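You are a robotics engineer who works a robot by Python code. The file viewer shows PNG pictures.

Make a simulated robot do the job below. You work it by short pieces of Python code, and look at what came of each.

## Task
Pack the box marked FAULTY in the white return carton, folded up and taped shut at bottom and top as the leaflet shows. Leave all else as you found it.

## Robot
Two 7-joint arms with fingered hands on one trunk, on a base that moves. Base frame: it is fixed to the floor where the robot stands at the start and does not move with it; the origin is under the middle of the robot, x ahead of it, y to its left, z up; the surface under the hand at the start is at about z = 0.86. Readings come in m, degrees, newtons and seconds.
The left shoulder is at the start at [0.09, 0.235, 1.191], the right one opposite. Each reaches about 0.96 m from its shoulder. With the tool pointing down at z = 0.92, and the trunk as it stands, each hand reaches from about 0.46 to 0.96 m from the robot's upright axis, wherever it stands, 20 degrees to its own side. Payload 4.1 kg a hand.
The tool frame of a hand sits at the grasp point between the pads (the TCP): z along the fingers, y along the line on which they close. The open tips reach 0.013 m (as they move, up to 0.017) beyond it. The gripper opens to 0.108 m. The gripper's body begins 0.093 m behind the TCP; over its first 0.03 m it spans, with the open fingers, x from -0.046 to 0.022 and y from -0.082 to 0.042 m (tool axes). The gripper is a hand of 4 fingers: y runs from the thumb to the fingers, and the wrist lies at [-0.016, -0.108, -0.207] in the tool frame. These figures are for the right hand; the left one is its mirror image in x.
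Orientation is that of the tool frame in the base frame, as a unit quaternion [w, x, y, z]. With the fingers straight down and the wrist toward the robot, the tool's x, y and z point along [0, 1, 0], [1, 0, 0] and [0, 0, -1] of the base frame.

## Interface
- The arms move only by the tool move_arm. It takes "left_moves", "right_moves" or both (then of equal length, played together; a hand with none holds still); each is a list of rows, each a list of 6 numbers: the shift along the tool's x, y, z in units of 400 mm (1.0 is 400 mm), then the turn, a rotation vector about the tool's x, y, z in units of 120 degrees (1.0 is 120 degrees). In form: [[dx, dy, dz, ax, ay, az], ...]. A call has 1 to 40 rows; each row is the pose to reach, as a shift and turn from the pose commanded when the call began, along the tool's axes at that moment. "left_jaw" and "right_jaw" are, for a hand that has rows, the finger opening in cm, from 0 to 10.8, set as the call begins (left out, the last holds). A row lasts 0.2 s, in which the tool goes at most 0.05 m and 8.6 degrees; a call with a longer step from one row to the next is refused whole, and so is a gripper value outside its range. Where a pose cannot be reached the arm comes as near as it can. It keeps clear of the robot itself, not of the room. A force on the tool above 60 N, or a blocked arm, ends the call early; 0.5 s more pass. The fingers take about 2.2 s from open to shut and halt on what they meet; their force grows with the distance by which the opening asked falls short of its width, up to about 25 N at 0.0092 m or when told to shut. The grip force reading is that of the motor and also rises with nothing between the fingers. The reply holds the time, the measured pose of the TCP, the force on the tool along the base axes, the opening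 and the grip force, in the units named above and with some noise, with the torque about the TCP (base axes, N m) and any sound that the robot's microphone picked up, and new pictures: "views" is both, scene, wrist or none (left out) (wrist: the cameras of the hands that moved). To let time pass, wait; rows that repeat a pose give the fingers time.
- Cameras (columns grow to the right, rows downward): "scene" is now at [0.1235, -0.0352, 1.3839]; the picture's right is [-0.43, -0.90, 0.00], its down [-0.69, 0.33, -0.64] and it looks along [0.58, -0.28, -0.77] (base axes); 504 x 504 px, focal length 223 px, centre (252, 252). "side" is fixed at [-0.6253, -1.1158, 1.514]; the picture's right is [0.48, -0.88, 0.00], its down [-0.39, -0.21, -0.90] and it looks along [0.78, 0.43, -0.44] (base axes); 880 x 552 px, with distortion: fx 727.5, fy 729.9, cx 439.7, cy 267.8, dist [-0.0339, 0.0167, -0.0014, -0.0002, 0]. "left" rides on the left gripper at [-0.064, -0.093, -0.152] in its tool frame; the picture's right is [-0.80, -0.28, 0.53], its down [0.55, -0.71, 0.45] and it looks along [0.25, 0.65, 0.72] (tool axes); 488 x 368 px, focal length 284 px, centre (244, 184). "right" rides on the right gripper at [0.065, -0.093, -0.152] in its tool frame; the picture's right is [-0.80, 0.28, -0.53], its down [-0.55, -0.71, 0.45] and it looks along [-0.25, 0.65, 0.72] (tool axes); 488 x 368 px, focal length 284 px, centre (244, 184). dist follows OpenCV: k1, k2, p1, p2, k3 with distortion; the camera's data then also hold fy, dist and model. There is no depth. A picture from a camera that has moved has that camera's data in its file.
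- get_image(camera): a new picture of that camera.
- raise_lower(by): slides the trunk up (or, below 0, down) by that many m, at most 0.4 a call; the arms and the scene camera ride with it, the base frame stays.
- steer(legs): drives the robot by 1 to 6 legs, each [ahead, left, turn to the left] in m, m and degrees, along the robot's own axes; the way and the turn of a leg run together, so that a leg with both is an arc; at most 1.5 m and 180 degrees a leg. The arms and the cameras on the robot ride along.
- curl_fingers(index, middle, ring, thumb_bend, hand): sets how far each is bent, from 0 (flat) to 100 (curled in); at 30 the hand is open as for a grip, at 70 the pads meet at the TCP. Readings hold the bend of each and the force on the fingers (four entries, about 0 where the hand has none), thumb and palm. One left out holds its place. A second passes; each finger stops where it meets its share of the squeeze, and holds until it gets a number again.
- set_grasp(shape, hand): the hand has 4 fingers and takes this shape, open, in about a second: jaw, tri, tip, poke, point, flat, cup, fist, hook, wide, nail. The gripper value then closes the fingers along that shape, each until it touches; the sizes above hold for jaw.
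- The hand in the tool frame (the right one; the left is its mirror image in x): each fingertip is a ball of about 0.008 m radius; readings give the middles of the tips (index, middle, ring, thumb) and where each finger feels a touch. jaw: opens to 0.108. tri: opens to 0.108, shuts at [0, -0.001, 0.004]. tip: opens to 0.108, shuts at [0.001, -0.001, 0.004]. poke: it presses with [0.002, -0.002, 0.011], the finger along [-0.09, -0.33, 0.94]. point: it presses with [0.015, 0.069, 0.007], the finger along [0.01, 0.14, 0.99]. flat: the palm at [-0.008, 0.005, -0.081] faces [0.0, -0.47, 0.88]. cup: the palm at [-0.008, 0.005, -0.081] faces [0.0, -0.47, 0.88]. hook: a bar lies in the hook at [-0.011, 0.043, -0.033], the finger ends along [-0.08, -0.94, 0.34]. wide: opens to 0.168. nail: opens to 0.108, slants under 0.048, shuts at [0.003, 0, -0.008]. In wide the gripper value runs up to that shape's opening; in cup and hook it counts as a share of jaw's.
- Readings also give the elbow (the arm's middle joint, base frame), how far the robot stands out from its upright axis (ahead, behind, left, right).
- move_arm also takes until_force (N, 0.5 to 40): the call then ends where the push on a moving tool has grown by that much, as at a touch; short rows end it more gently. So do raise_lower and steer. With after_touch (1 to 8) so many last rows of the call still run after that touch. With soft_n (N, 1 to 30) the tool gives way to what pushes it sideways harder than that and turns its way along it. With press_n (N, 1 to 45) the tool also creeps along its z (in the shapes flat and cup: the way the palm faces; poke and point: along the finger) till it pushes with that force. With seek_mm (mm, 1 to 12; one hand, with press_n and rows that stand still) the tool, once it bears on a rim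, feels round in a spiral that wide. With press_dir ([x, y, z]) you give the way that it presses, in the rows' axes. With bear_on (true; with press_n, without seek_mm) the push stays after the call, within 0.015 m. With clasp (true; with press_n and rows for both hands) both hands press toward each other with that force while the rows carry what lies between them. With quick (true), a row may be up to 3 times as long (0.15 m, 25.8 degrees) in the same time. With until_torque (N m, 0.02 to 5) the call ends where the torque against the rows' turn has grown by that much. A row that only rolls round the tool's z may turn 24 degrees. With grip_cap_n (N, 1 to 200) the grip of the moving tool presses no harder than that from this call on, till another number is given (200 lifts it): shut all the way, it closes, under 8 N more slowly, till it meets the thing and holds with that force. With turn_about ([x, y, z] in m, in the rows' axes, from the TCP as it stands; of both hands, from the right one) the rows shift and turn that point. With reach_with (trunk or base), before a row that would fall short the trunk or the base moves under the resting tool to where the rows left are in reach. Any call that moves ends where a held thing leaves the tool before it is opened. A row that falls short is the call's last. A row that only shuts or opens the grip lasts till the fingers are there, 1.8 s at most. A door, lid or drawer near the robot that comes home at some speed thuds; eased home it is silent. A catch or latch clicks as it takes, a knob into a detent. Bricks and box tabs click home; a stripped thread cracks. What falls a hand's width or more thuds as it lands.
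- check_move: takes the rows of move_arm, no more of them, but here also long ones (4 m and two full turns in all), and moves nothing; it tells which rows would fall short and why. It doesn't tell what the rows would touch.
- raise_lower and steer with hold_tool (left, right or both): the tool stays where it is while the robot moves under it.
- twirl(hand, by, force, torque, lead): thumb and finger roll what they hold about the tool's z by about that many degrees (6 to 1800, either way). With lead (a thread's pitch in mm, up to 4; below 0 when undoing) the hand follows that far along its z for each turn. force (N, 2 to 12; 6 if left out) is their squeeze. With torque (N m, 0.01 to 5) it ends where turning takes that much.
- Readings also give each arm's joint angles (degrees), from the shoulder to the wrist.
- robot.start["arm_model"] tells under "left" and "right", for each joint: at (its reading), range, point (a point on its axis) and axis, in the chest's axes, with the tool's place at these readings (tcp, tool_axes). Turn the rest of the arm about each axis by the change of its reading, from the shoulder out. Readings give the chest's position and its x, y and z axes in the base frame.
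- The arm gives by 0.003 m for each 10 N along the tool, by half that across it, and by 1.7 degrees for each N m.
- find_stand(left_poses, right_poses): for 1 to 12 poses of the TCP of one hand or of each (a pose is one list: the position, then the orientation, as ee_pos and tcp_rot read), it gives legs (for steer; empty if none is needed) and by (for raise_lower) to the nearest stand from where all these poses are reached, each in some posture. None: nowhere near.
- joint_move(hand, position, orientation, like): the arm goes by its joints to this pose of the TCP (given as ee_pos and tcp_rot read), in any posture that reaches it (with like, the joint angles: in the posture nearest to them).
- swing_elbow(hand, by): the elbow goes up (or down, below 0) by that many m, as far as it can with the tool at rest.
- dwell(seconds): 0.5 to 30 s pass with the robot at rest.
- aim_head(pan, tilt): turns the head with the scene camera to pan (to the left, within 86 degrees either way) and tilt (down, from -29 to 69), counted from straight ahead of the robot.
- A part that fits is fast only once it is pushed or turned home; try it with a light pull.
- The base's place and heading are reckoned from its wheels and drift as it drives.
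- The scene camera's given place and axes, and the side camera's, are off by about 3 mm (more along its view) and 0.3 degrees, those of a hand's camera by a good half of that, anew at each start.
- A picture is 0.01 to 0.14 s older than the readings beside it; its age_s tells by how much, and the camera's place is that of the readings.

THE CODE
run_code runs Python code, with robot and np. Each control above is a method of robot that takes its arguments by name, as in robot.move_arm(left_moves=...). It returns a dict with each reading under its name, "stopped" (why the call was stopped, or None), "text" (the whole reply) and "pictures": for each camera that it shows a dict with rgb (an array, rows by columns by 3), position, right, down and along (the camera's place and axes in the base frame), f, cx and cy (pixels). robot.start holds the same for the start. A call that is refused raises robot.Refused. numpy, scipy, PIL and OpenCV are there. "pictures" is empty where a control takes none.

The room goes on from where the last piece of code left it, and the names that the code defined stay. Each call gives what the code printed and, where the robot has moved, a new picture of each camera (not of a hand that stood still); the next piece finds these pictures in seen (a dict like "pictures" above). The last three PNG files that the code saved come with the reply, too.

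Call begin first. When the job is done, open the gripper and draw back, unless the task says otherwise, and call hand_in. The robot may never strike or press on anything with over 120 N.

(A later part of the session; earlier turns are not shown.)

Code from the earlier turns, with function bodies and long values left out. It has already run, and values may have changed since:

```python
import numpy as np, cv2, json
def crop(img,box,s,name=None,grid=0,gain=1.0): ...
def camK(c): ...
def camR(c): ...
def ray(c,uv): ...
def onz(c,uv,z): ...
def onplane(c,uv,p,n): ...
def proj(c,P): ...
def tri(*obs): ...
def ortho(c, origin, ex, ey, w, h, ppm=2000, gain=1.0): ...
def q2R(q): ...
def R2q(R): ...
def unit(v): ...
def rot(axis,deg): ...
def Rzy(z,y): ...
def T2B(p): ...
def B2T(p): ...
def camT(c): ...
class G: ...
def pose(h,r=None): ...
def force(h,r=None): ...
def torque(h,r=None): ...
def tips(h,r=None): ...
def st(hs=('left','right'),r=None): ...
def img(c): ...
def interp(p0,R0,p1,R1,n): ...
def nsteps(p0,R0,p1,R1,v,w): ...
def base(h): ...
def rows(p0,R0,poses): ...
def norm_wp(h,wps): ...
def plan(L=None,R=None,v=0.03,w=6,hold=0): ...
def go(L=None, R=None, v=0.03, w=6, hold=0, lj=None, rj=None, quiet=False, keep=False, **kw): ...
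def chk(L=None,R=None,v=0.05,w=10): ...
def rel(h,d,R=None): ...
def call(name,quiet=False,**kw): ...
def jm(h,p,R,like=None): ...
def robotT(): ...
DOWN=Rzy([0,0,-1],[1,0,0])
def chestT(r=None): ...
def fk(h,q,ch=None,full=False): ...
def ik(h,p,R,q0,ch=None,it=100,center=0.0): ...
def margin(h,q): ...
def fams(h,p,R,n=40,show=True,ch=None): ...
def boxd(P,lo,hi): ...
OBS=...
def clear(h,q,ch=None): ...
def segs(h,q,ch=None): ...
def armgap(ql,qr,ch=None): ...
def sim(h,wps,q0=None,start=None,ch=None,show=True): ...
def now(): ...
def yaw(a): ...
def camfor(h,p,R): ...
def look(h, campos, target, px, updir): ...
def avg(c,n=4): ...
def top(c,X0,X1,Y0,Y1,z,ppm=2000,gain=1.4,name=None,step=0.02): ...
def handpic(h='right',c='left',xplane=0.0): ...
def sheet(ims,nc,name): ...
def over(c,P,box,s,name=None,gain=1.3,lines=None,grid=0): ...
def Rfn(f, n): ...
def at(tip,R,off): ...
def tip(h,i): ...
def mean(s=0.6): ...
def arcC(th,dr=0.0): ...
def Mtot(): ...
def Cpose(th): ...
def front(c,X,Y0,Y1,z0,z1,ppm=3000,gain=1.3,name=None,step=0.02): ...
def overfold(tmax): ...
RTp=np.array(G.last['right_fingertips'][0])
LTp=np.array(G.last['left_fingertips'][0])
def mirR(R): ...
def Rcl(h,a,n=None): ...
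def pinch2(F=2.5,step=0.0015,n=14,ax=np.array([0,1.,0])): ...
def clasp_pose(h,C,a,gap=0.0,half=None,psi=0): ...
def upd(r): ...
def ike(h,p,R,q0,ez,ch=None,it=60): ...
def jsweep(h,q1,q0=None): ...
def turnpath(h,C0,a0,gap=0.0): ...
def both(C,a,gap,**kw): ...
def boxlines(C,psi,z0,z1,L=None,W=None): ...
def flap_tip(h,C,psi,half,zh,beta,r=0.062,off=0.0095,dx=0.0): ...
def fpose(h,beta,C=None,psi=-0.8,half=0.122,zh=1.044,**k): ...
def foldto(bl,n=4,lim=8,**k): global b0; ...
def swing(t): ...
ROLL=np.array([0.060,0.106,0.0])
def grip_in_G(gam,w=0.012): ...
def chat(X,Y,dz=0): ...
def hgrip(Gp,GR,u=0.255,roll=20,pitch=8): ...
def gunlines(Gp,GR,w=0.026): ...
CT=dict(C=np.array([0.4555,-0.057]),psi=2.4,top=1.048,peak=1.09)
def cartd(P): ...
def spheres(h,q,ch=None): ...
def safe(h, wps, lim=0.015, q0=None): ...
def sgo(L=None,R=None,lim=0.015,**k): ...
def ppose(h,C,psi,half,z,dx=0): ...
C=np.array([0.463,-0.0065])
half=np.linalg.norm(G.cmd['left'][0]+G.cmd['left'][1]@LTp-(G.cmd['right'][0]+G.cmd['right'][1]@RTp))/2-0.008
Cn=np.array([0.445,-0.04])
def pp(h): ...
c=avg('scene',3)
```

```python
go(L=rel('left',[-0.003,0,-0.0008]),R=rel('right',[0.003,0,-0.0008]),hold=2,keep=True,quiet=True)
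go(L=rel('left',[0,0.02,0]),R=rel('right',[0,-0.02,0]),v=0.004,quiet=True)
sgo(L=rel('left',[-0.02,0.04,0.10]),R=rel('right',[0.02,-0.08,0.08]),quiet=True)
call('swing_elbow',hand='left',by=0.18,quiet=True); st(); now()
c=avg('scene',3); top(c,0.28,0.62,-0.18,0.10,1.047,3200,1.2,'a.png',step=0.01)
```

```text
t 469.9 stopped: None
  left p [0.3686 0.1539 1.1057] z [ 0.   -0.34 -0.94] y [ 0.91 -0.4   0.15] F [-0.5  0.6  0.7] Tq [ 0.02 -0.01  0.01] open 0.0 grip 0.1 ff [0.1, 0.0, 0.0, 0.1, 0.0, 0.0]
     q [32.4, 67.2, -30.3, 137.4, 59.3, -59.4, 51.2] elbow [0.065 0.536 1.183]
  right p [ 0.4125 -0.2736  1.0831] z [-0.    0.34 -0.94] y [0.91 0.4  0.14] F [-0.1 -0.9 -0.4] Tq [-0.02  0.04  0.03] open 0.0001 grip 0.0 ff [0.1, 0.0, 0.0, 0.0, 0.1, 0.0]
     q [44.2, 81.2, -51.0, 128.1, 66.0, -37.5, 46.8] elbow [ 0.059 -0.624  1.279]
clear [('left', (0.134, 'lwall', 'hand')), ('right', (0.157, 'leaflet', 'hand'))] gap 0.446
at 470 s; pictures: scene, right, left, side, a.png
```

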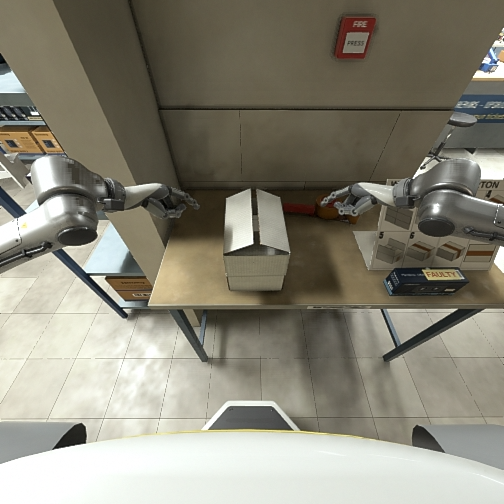

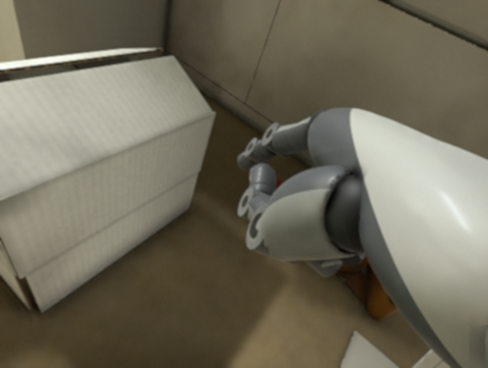

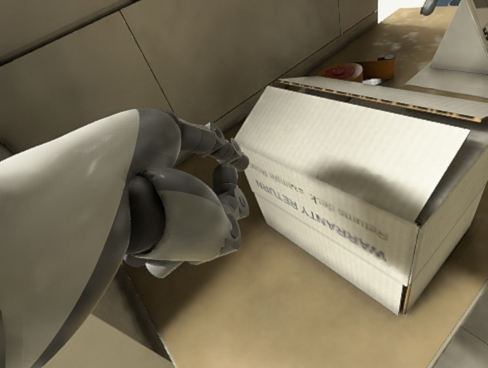

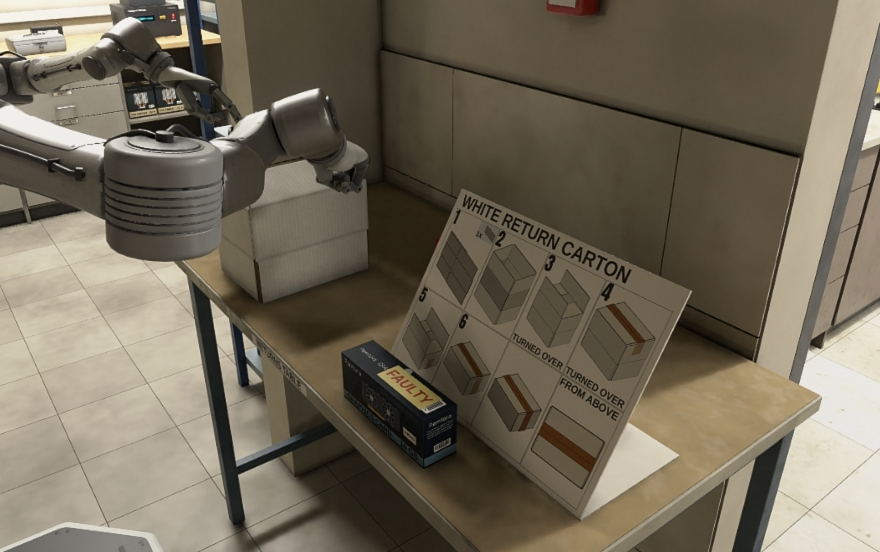

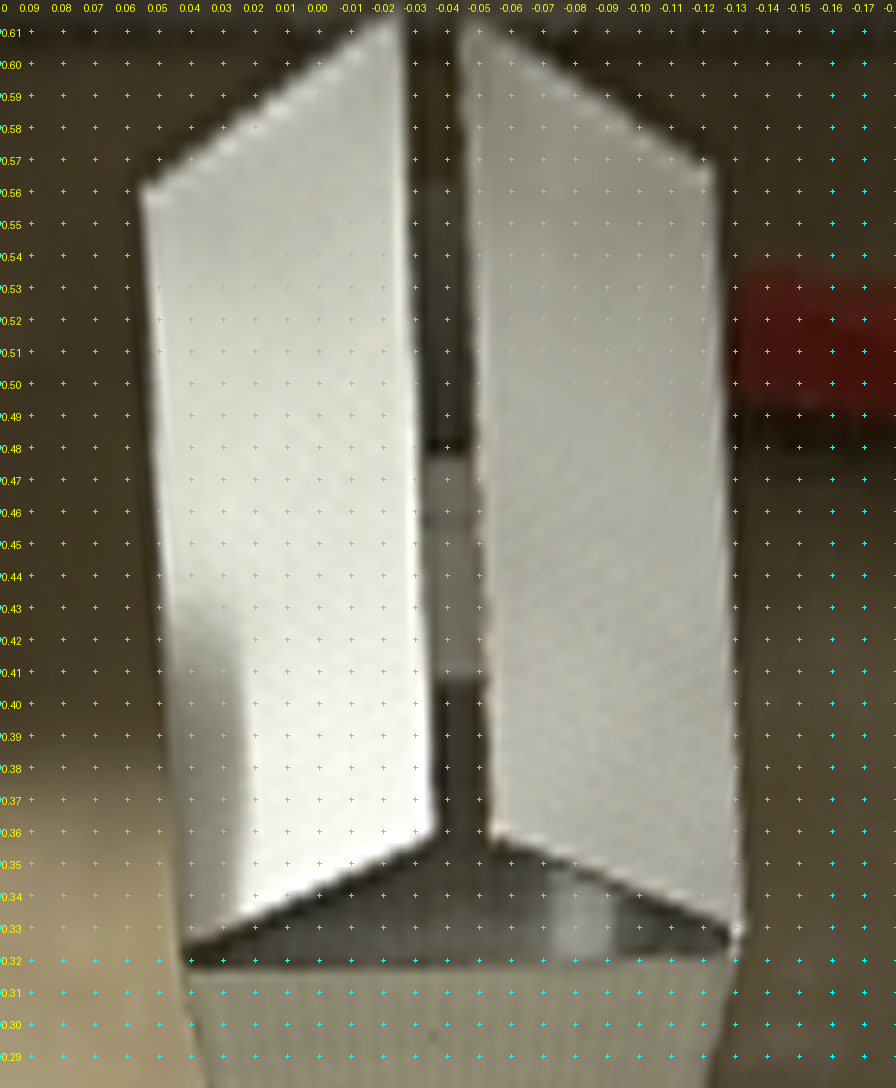

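```python
CT.update(C=np.array([0.4455,-0.040]),psi=2.3)
call('set_grasp',shape='wide',hand='right',quiet=True)
sgo(R=([0.50,-0.32,1.16],DOWN),L=([0.33,0.16,1.16],None),quiet=True)
call('steer',legs=[[0.065,0,0]],quiet=True); print(robotT()); now()
p3,R3=look('right',np.array([0.62,-0.28,1.26]),[0.71,-0.33,0.90],(120,190),[0.6,-0.8,0]); print(p3,R3[:,1],R3[:,2])
sim('right',[(p3,R3)]); sgo(R=(p3,R3),quiet=True); now()
V7=avg('right'); top(V7,0.60,0.82,-0.50,-0.13,0.911,3200,1.6,'a.png')
```

```text
(np.float64(-0.10972167775429305), np.float64(-0.03615471519432944), 0.5999999999999979)
clear [('left', (0.109, 'lwall', 'hand')), ('right', (0.144, 'leaflet', 'hand'))] gap 0.409
[ 0.6067 -0.3608  1.0889] [ 0.6051 -0.7619 -0.2308] [-0.1216  0.1981 -0.9726]
right q [ 71.  60. -66.  95.  65. -92. 101.] margin 23 err 0.0 clear (0.061, 'leaflet', 'hand') elb [ 0.27 -0.52  1.3 ]
clear [('left', (0.108, 'lwall', 'hand')), ('right', (0.062, 'leaflet', 'hand'))] gap 0.454
at 477 s; pictures: scene, right, left, side, a.png
```

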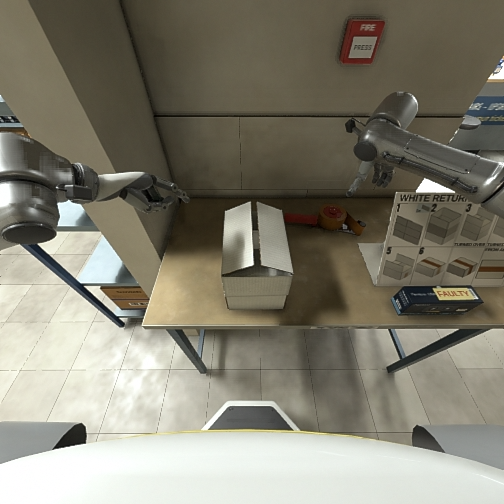

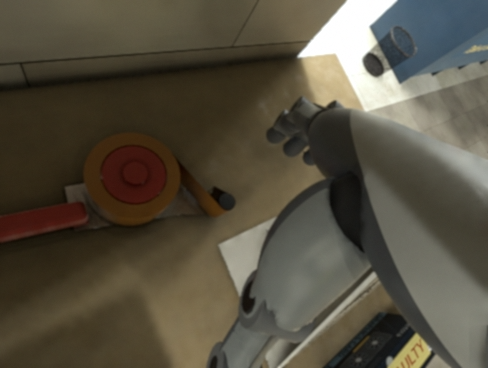

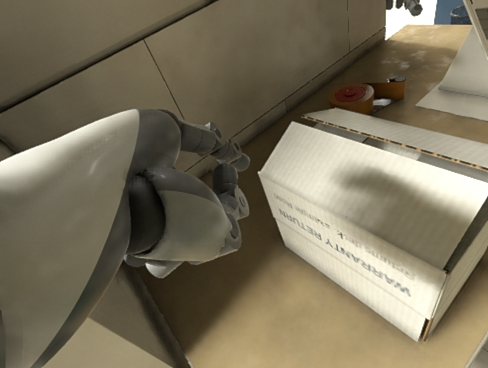

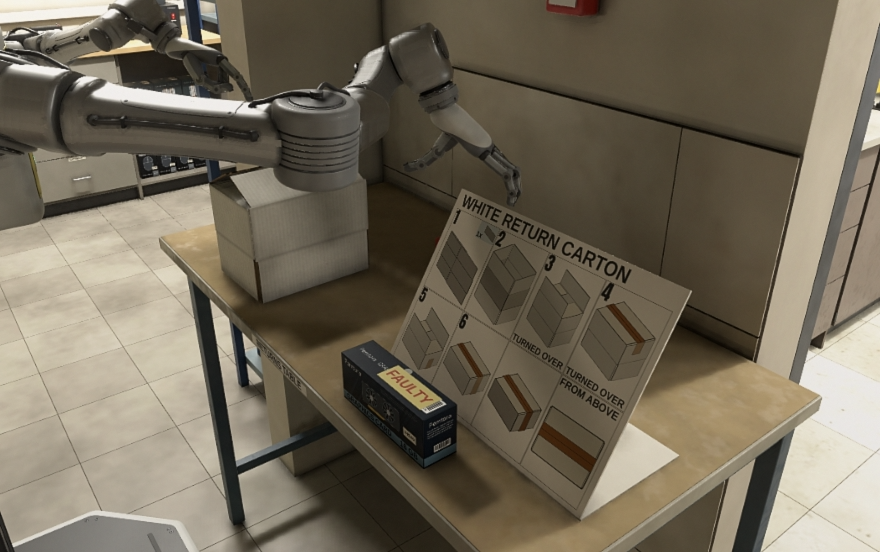

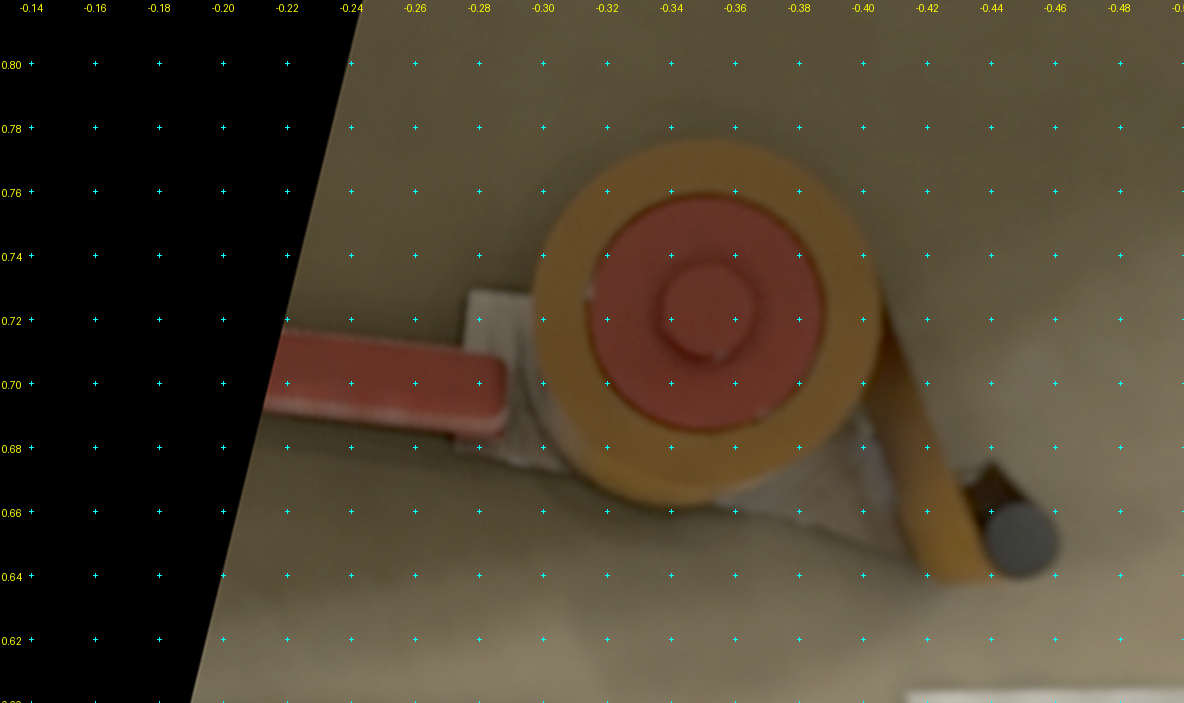

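```python
GP_R=yaw(-6.3); GP_p=np.array([0.7225,-0.351,0.887])-GP_R@ROLL; print(GP_p)
tp,tR=grip_in_G(-15,0.008); pg=GP_p+GP_R@tp; Rg=GP_R@tR; print(pg)
wp=[(pg+[-0.02,0,0.14],Rg),(pg+[0,0,0.05],Rg)]
sim('right',wp+[(pg,Rg)]); sgo(R=wp,rj=13,v=0.02,quiet=True); now(); print(G.last['right_fingertips'])
over(img('right'),None,(60,60,400,368),3,'a.png',lines=gunlines(GP_p,GP_R),gain=1.6)
```

```text
[ 0.6512 -0.4498  0.887 ]
[ 0.7254 -0.3435  0.898 ]
right q [ 68.  51. -69.  80.  48. -68.  72.] margin 24 err 0.0 clear (0.068, 'leaflet', 'fore') elb [ 0.3  -0.48  1.25]
right q [ 64.  43. -72.  67.  44. -59.  72.] margin 50 err 0.0 clear (0.019, 'leaflet', 'fore') elb [ 0.3  -0.45  1.21]
right q [ 61.  40. -73.  61.  41. -55.  72.] margin 58 err 0.0 clear (0.014, 'leaflet', 'fore') elb [ 0.3  -0.43  1.18]
clear [('left', (0.108, 'lwall', 'hand')), ('right', (0.021, 'leaflet', 'fore'))] gap 0.464
[[0.0094, 0.0719, -0.0025], [-0.0103, 0.0722, -0.0018], [-0.0266, 0.0734, -0.0064], [-0.009, -0.0717, -0.0034]]
at 479 s; pictures: scene, right, side, a.png
```

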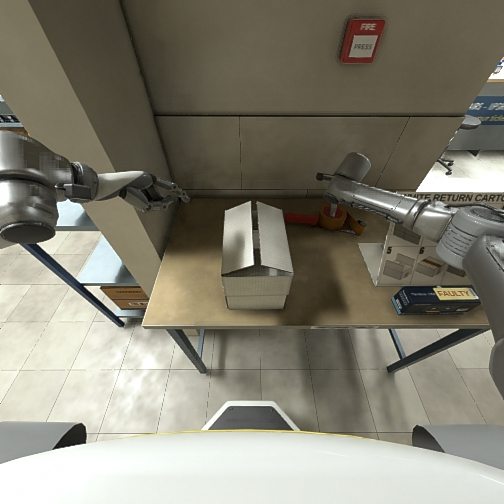

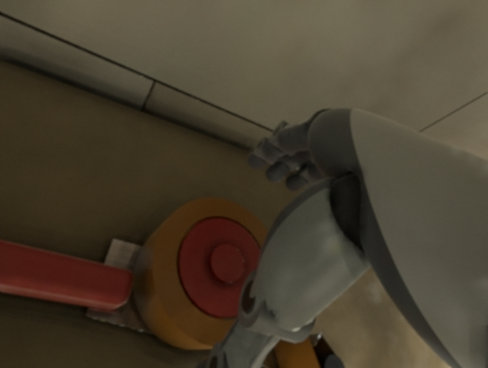

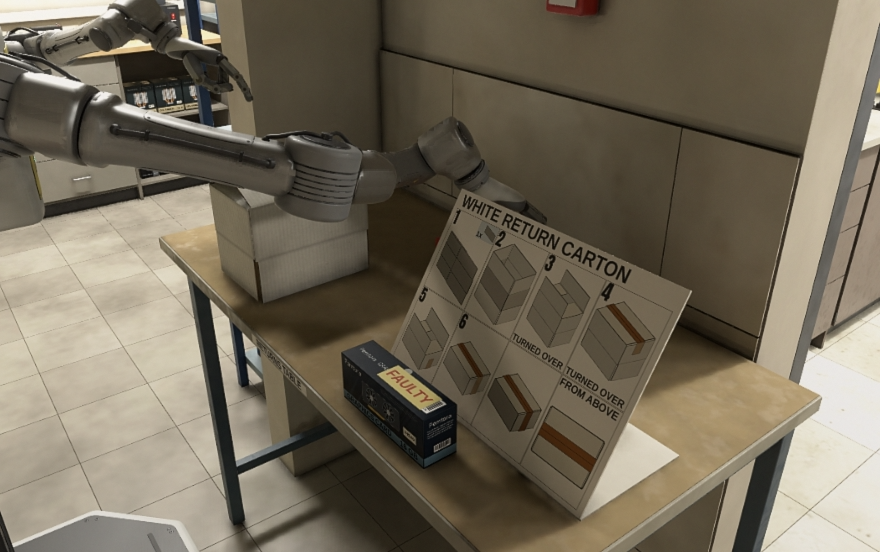

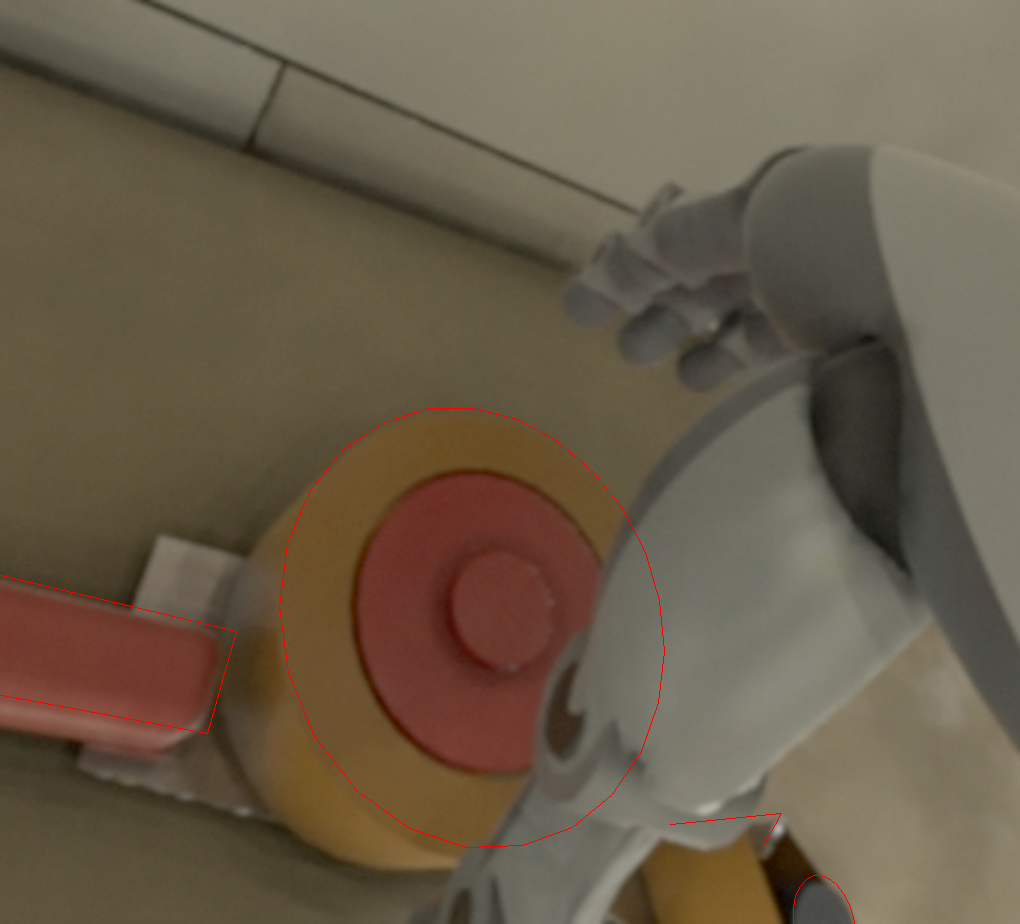

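```python
call('swing_elbow',hand='right',by=0.06,quiet=True); now()
go(R=(pg,Rg),v=0.01,until_force=5,keep=True); now()
go(R=(pg,Rg),rj=8.0,hold=10,keep=True); print(G.last['right_fingertips'])
```

```text
clear [('left', (0.108, 'lwall', 'hand')), ('right', (0.029, 'leaflet', 'fore'))] gap 0.46
t 483.4 stopped: None
  right p [ 0.7245 -0.3453  0.8974] z [-0.01 -0.   -1.  ] y [ 0.93 -0.37 -0.  ] F [ 0.7 -0.1  0.2] Tq [-0.01 -0.03  0.01] open 0.1295 grip 0.1 ff [0.1, 0.0, 0.1, 0.0, 0.0, 0.0]
     q [69.9, 42.9, -93.5, 64.3, 50.0, -47.4, 82.9] elbow [ 0.317 -0.434  1.23 ]
  | right joints allow a turn about the tool's z of: [50.0, -30.0]
  err right [-0.0009 -0.0018 -0.0006] 0.5
clear [('left', (0.108, 'lwall', 'hand')), ('right', (0.016, 'leaflet', 'fore'))] gap 0.456
t 486.5 stopped: None
  right p [ 0.7242 -0.3443  0.8984] z [-0.01 -0.   -1.  ] y [ 0.93 -0.37 -0.01] F [-3.1  0.3  0.3] Tq [-0.13  0.04 -0.08] open 0.0941 grip 24.3 ff [19.3, 14.3, 5.0, 0.0, 41.7, 0.1]
     q [69.8, 43.0, -93.4, 64.4, 50.1, -47.4, 83.0] elbow [ 0.317 -0.434  1.23 ]
  | right_touch: [[0.008, 0.0486, 0.004], [-0.0092, 0.0511, 0.0037], [-0.0255, 0.0484, 0.0001], [-0.0061, -0.0551, -0.0157]]
  | right joints allow a turn about the tool's z of: [50.0, -30.0]
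  err right [-0.0012 -0.0008  0.0004] 0.5
[[0.0091, 0.0521, 0.004], [-0.0103, 0.0563, 0.0045], [-0.0276, 0.053, 0.0004], [-0.0074, -0.0613, 0.0008]]
at 487 s; pictures: scene, right, side
```

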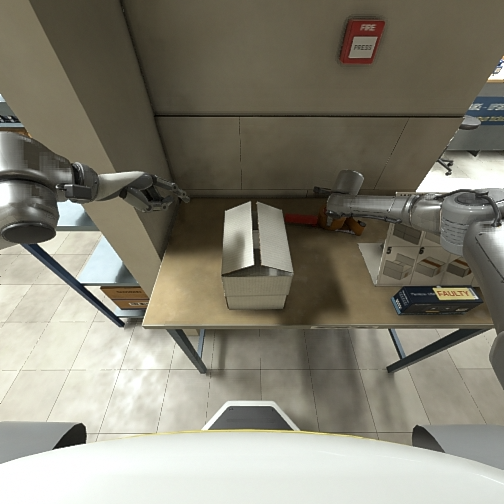

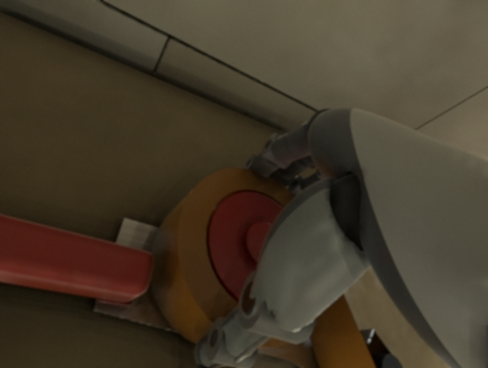

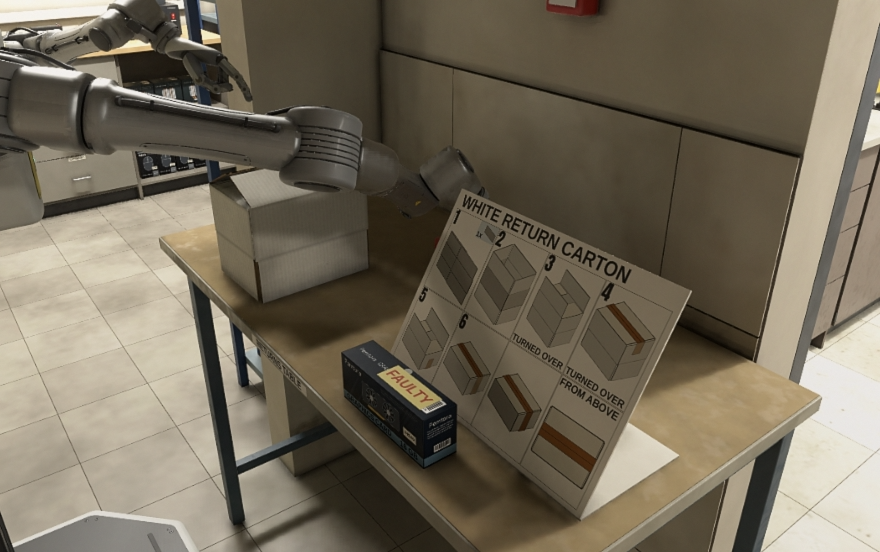

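```python
def Gin(tp,tR,h='right'):
    p,R=pose(h); GR=R@tR.T; return p-GR@tp,GR
c0=avg('right',2)
go(R=(pg+[0,0,0.02],Rg),v=0.005,hold=4,keep=True); print(G.last['right_fingertips'])
c1=avg('right',2)
sheet([over(c0,None,(0,130,430,368),2.4,lines=gunlines(*Gin(tp,tR)),gain=1.6) if 0 else crop(c0,(0,130,430,368),2.4,gain=1.6),over(c1,None,(0,130,430,368),2.4,lines=gunlines(*Gin(tp,tR)),gain=1.6)],1,'a.png')
```

```text
t 488.6 stopped: None
  right p [ 0.7246 -0.3454  0.9173] z [-0.01  0.   -1.  ] y [ 0.93 -0.36 -0.01] F [ 0.3  0.9 -3.5] Tq [-0.01 -0.02  0.  ] open 0.0929 grip 24.9 ff [22.3, 15.5, 5.5, 0.0, 42.6, 0.0]
     q [71.0, 44.8, -92.4, 67.0, 50.8, -49.0, 82.4] elbow [ 0.313 -0.445  1.237]
  | right_touch: [[0.0082, 0.0495, 0.0043], [-0.0079, 0.0529, 0.0039], [-0.0255, 0.0488, -0.0002], [-0.0052, -0.0538, -0.0148]]
  | right joints allow a turn about the tool's z of: [50.0, -30.0]
  err right [-0.0008 -0.0019 -0.0007] 0.5
[[0.0105, 0.0531, 0.0037], [-0.0093, 0.0573, 0.0036], [-0.0256, 0.0539, 0.0001], [-0.0066, -0.0589, 0.0003]]
at 489 s; pictures: scene, right, side, a.png
```

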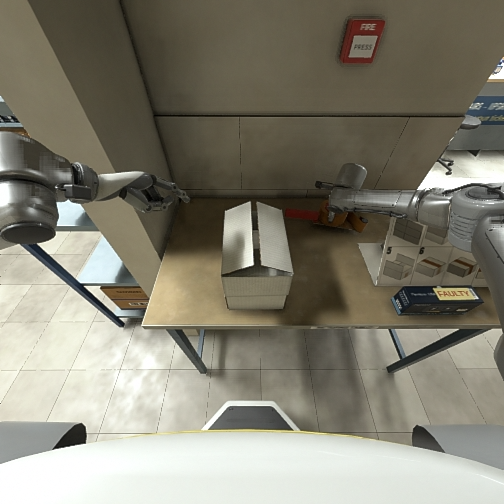

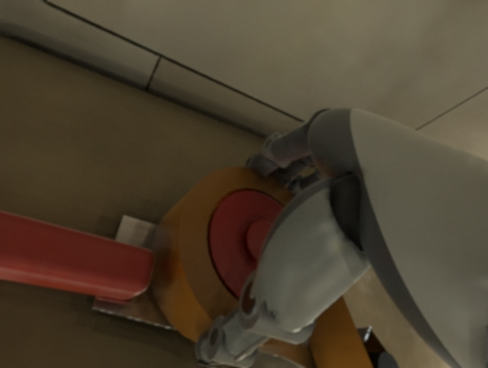

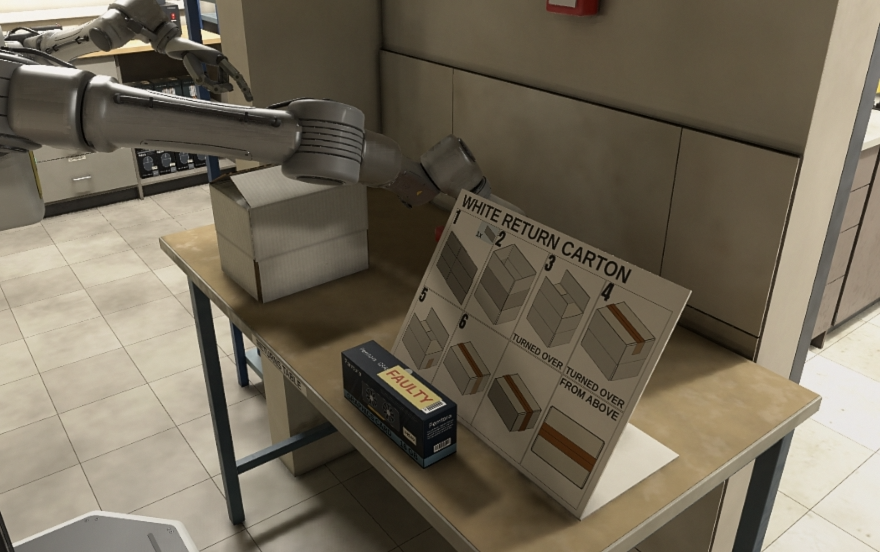

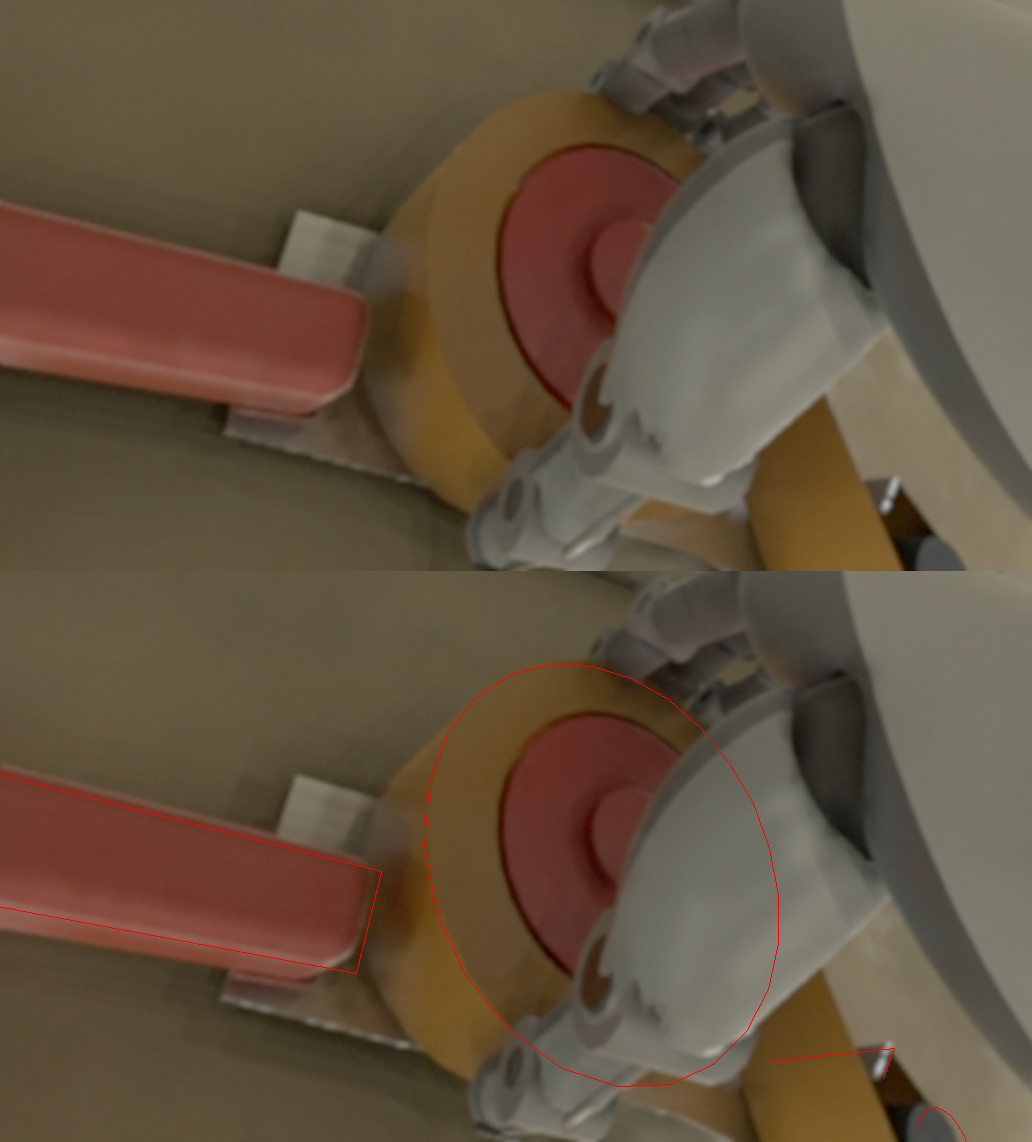

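```python
def GRof(alpha,psi=0):
    a=np.radians(alpha); u=np.array([np.sin(a),0,np.cos(a)]); w=np.array([0,-1.,0]); return yaw(psi)@np.c_[np.cross(u,w),u,w]
def gpose(P,alpha,psi=0):
    GR=GRof(alpha,psi); return np.array(P,float)+GR@tp, GR@tR
wp=[(pg+[-0.01,0.01,0.16],Rg),([0.69,-0.29,1.17],rot([1,0,0],25)@Rg),gpose([0.64,-0.20,1.12],0)]
sim('right',wp); sgo(R=wp,v=0.015,w=3,lim=0.01); now()
call('steer',legs=[[-0.075,0,0]],quiet=True); print(robotT()); now()
over(img('right'),None,(0,130,430,368),2.8,'a.png',lines=gunlines(*Gin(tp,tR)),gain=1.4)
```

```text
right q [ 80.  52. -86.  79.  57. -61.  78.] margin 54 err 0.0 clear (0.029, 'leaflet', 'fore') elb [ 0.31 -0.47  1.31]
right q [ 81.  61. -73.  86.  77. -59.  77.] margin 54 err 0.0 clear (0.116, 'leaflet', 'fore') elb [ 0.28 -0.51  1.35]
right q [ 56.  52. -34.  78. 117. -36.  56.] margin 47 err 0.0 clear (0.043, 'leaflet', 'fore') elb [ 0.26 -0.51  1.21]
t 498.6 stopped: None
  right p [ 0.7029 -0.2123  1.2333] z [ 0.01  1.   -0.  ] y [ 0.97 -0.01 -0.26] F [-0.7  0.  -4.3] Tq [-0.06 -0.05  0.  ] open 0.0939 grip 24.6 ff [23.8, 16.6, 4.4, 0.1, 42.1, 0.1]
     q [60.4, 56.1, -42.9, 78.6, 126.2, -31.9, 53.0] elbow [ 0.261 -0.52   1.241]
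  | right_touch: [[0.0088, 0.0494, 0.0043], [-0.0081, 0.0527, 0.0041], [-0.025, 0.0498, -0.0004], [-0.0058, -0.0528, -0.0148]]
  | right joints allow a turn about the tool's z of: [70.0, -80.0]
  err right [ 0.0008 -0.0013 -0.0004] 0.4
clear [('left', (0.109, 'lwall', 'hand')), ('right', (0.049, 'leaflet', 'fore'))] gap 0.488
(np.float64(-0.18896384057572466), np.float64(-0.037671168748422405), 0.5999999999999979)
clear [('left', (0.176, 'lwall', 'hand')), ('right', (0.055, 'leaflet', 'fore'))] gap 0.488
at 500 s; pictures: scene, right, left, side, a.png
```

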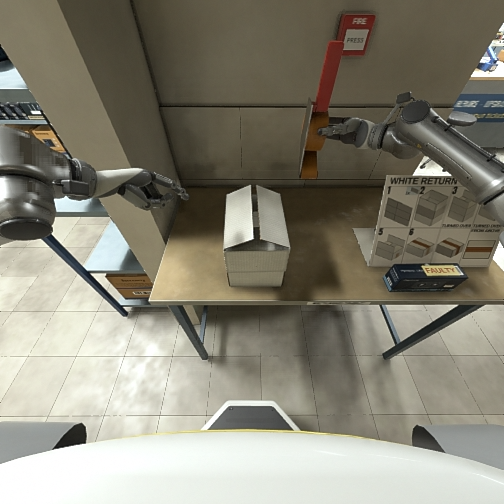

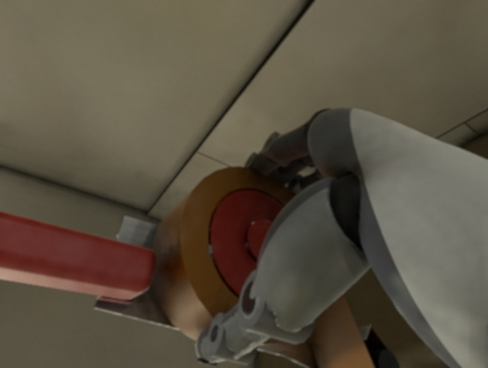

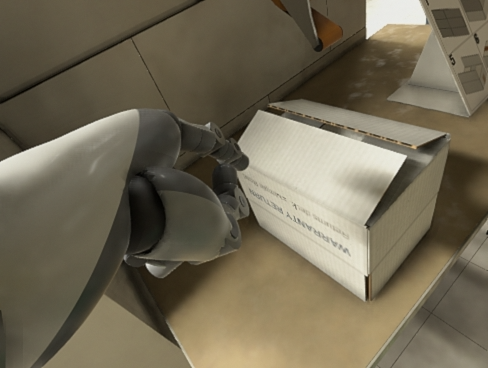

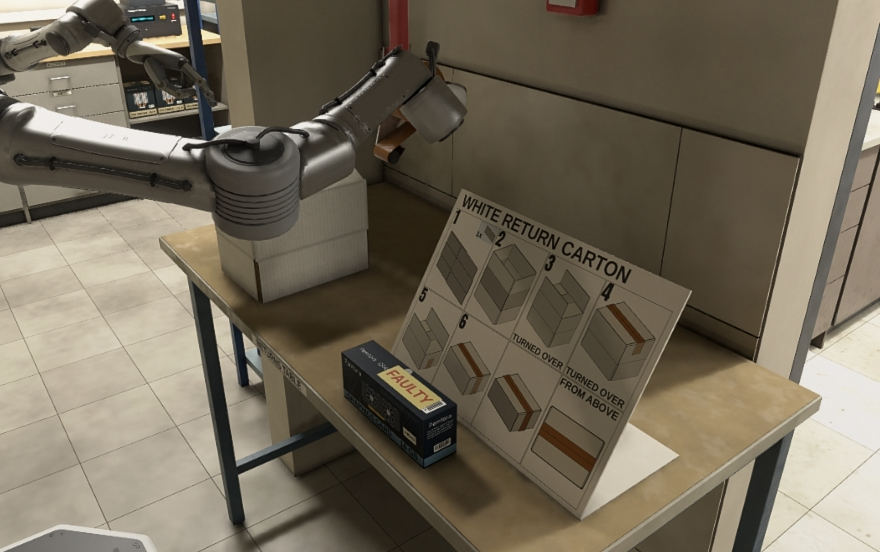

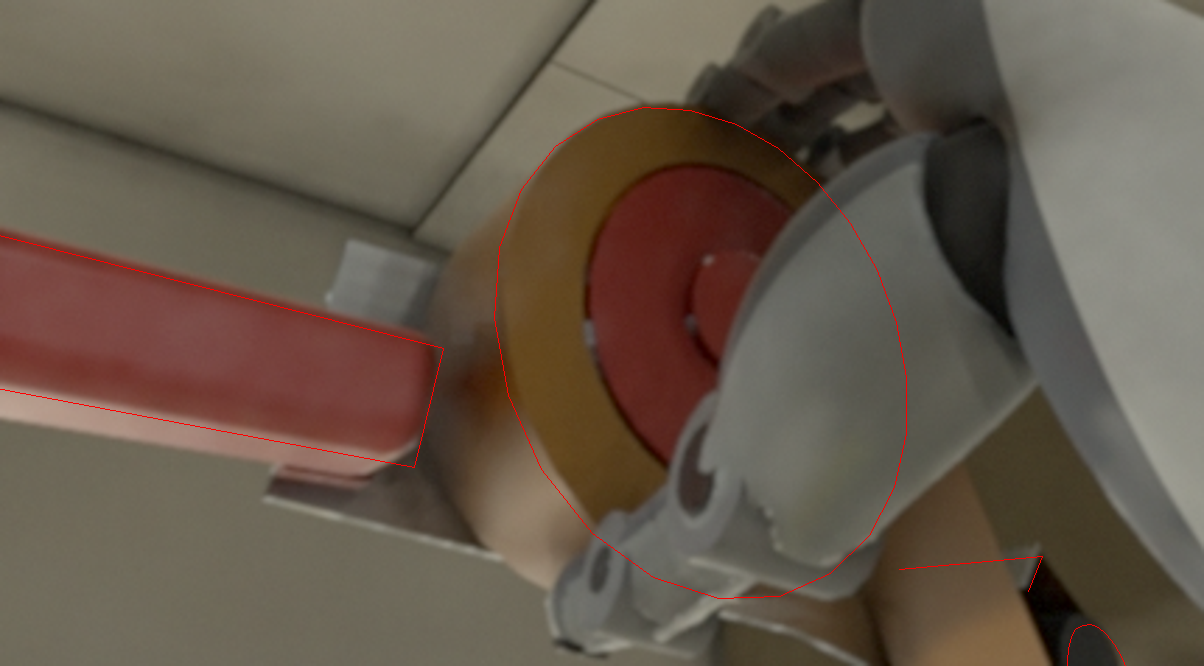

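```python
sgo(R=gpose([0.48,-0.10,1.20],-20),quiet=True)
def gunlines2(Gp,GR):
    L=gunlines(Gp,GR); f=lambda v,u,w:Gp+GR@np.array([v,u,w]); a=np.linspace(0,2*np.pi,17)
    P=[f(0.0115*np.cos(x),0.0115*np.sin(x),-0.026) for x in a]; return L+list(zip(P[:-1],P[1:]))
p,R=look('left',np.array([0.30,0.03,1.24]),[0.48,-0.10,1.22],(385,150),[0.3,0.5,0.8]); print(p,R[:,1],R[:,2]); sim('left',[(p,R)])
print(p+np.array(G.last['left_fingertips'])@R.T)
```

```text
[0.476  0.0045 1.1751] [0.771  0.0619 0.6338] [ 0.5545 -0.5547 -0.6204]
left q [ 35.  29. -38. 123.  -3. -57.  74.] margin 1 err 0.0 clear (0.117, 'carton', 'fore') elb [0.13 0.35 1.03]
[[ 0.5237 -0.0034  1.2251]
 [ 0.4393  0.0453  1.2027]
 [ 0.439   0.0637  1.1987]
 [ 0.4831  0.0135  1.2197]]
at 502 s; pictures: scene, right, side
```

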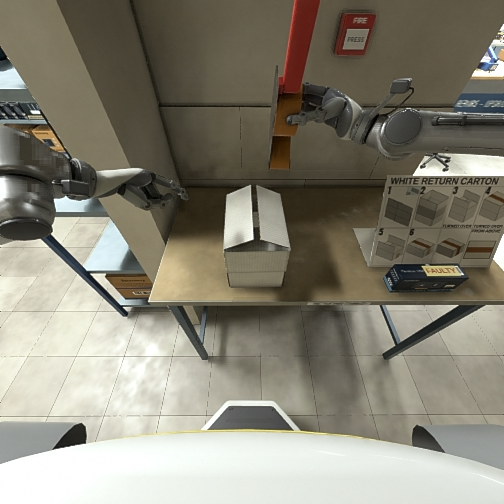

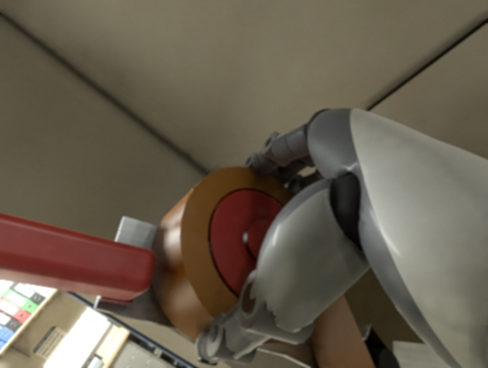

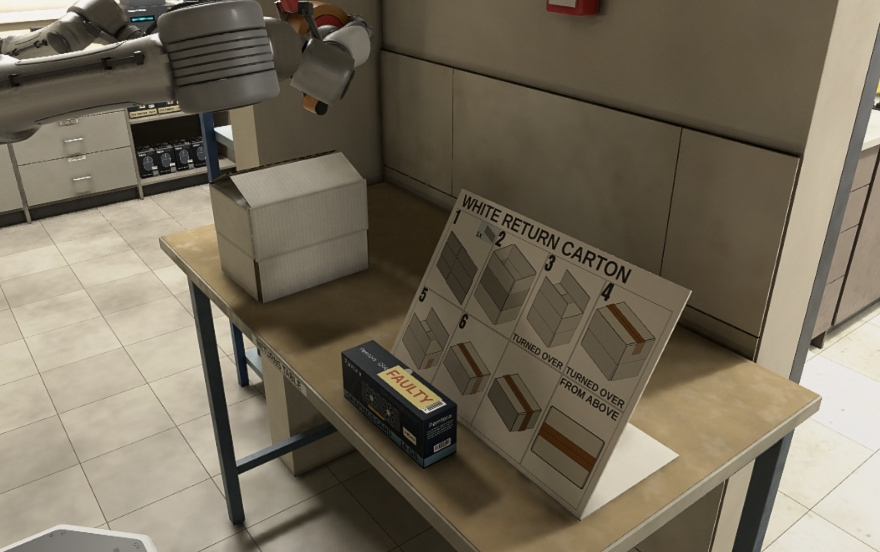

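```python
sgo(R=gpose([0.42,-0.14,1.19],-20),quiet=True)
p,R=look('left',np.array([0.39,0.06,1.23]),[0.42,-0.14,1.22],(390,150),[1,0,0.5]); print(p+np.array(G.last['left_fingertips'])@R.T)
p=p+[0,0.03,0]
sim('left',[(p,R)]); sgo(L=(p,R),quiet=True); now()
V8=avg('left'); Gp,GR=Gin(tp,tR)
sheet([crop(V8,(290,20,488,300),4,gain=1.4),over(V8,None,(290,20,488,300),4,lines=gunlines2(Gp,GR),gain=1.4)],2,'a.png')
over(avg('scene'),None,(230,60,360,220),6,'b.png',lines=gunlines2(Gp,GR))
```

```text
[[ 0.5155 -0.121   1.1761]
 [ 0.4777 -0.0302  1.1579]
 [ 0.4868 -0.0173  1.1474]
 [ 0.4957 -0.0813  1.1745]]
left q [ 45.  35. -33. 104.  86. -38.  29.] margin 4 err 0.0 clear (0.058, 'carton', 'hand') elb [0.17 0.38 1.09]
clear [('left', (0.061, 'carton', 'hand')), ('right', (0.219, 'leaflet', 'fore'))] gap 0.243
at 506 s; pictures: scene, right, left, side, a.png, b.png
```

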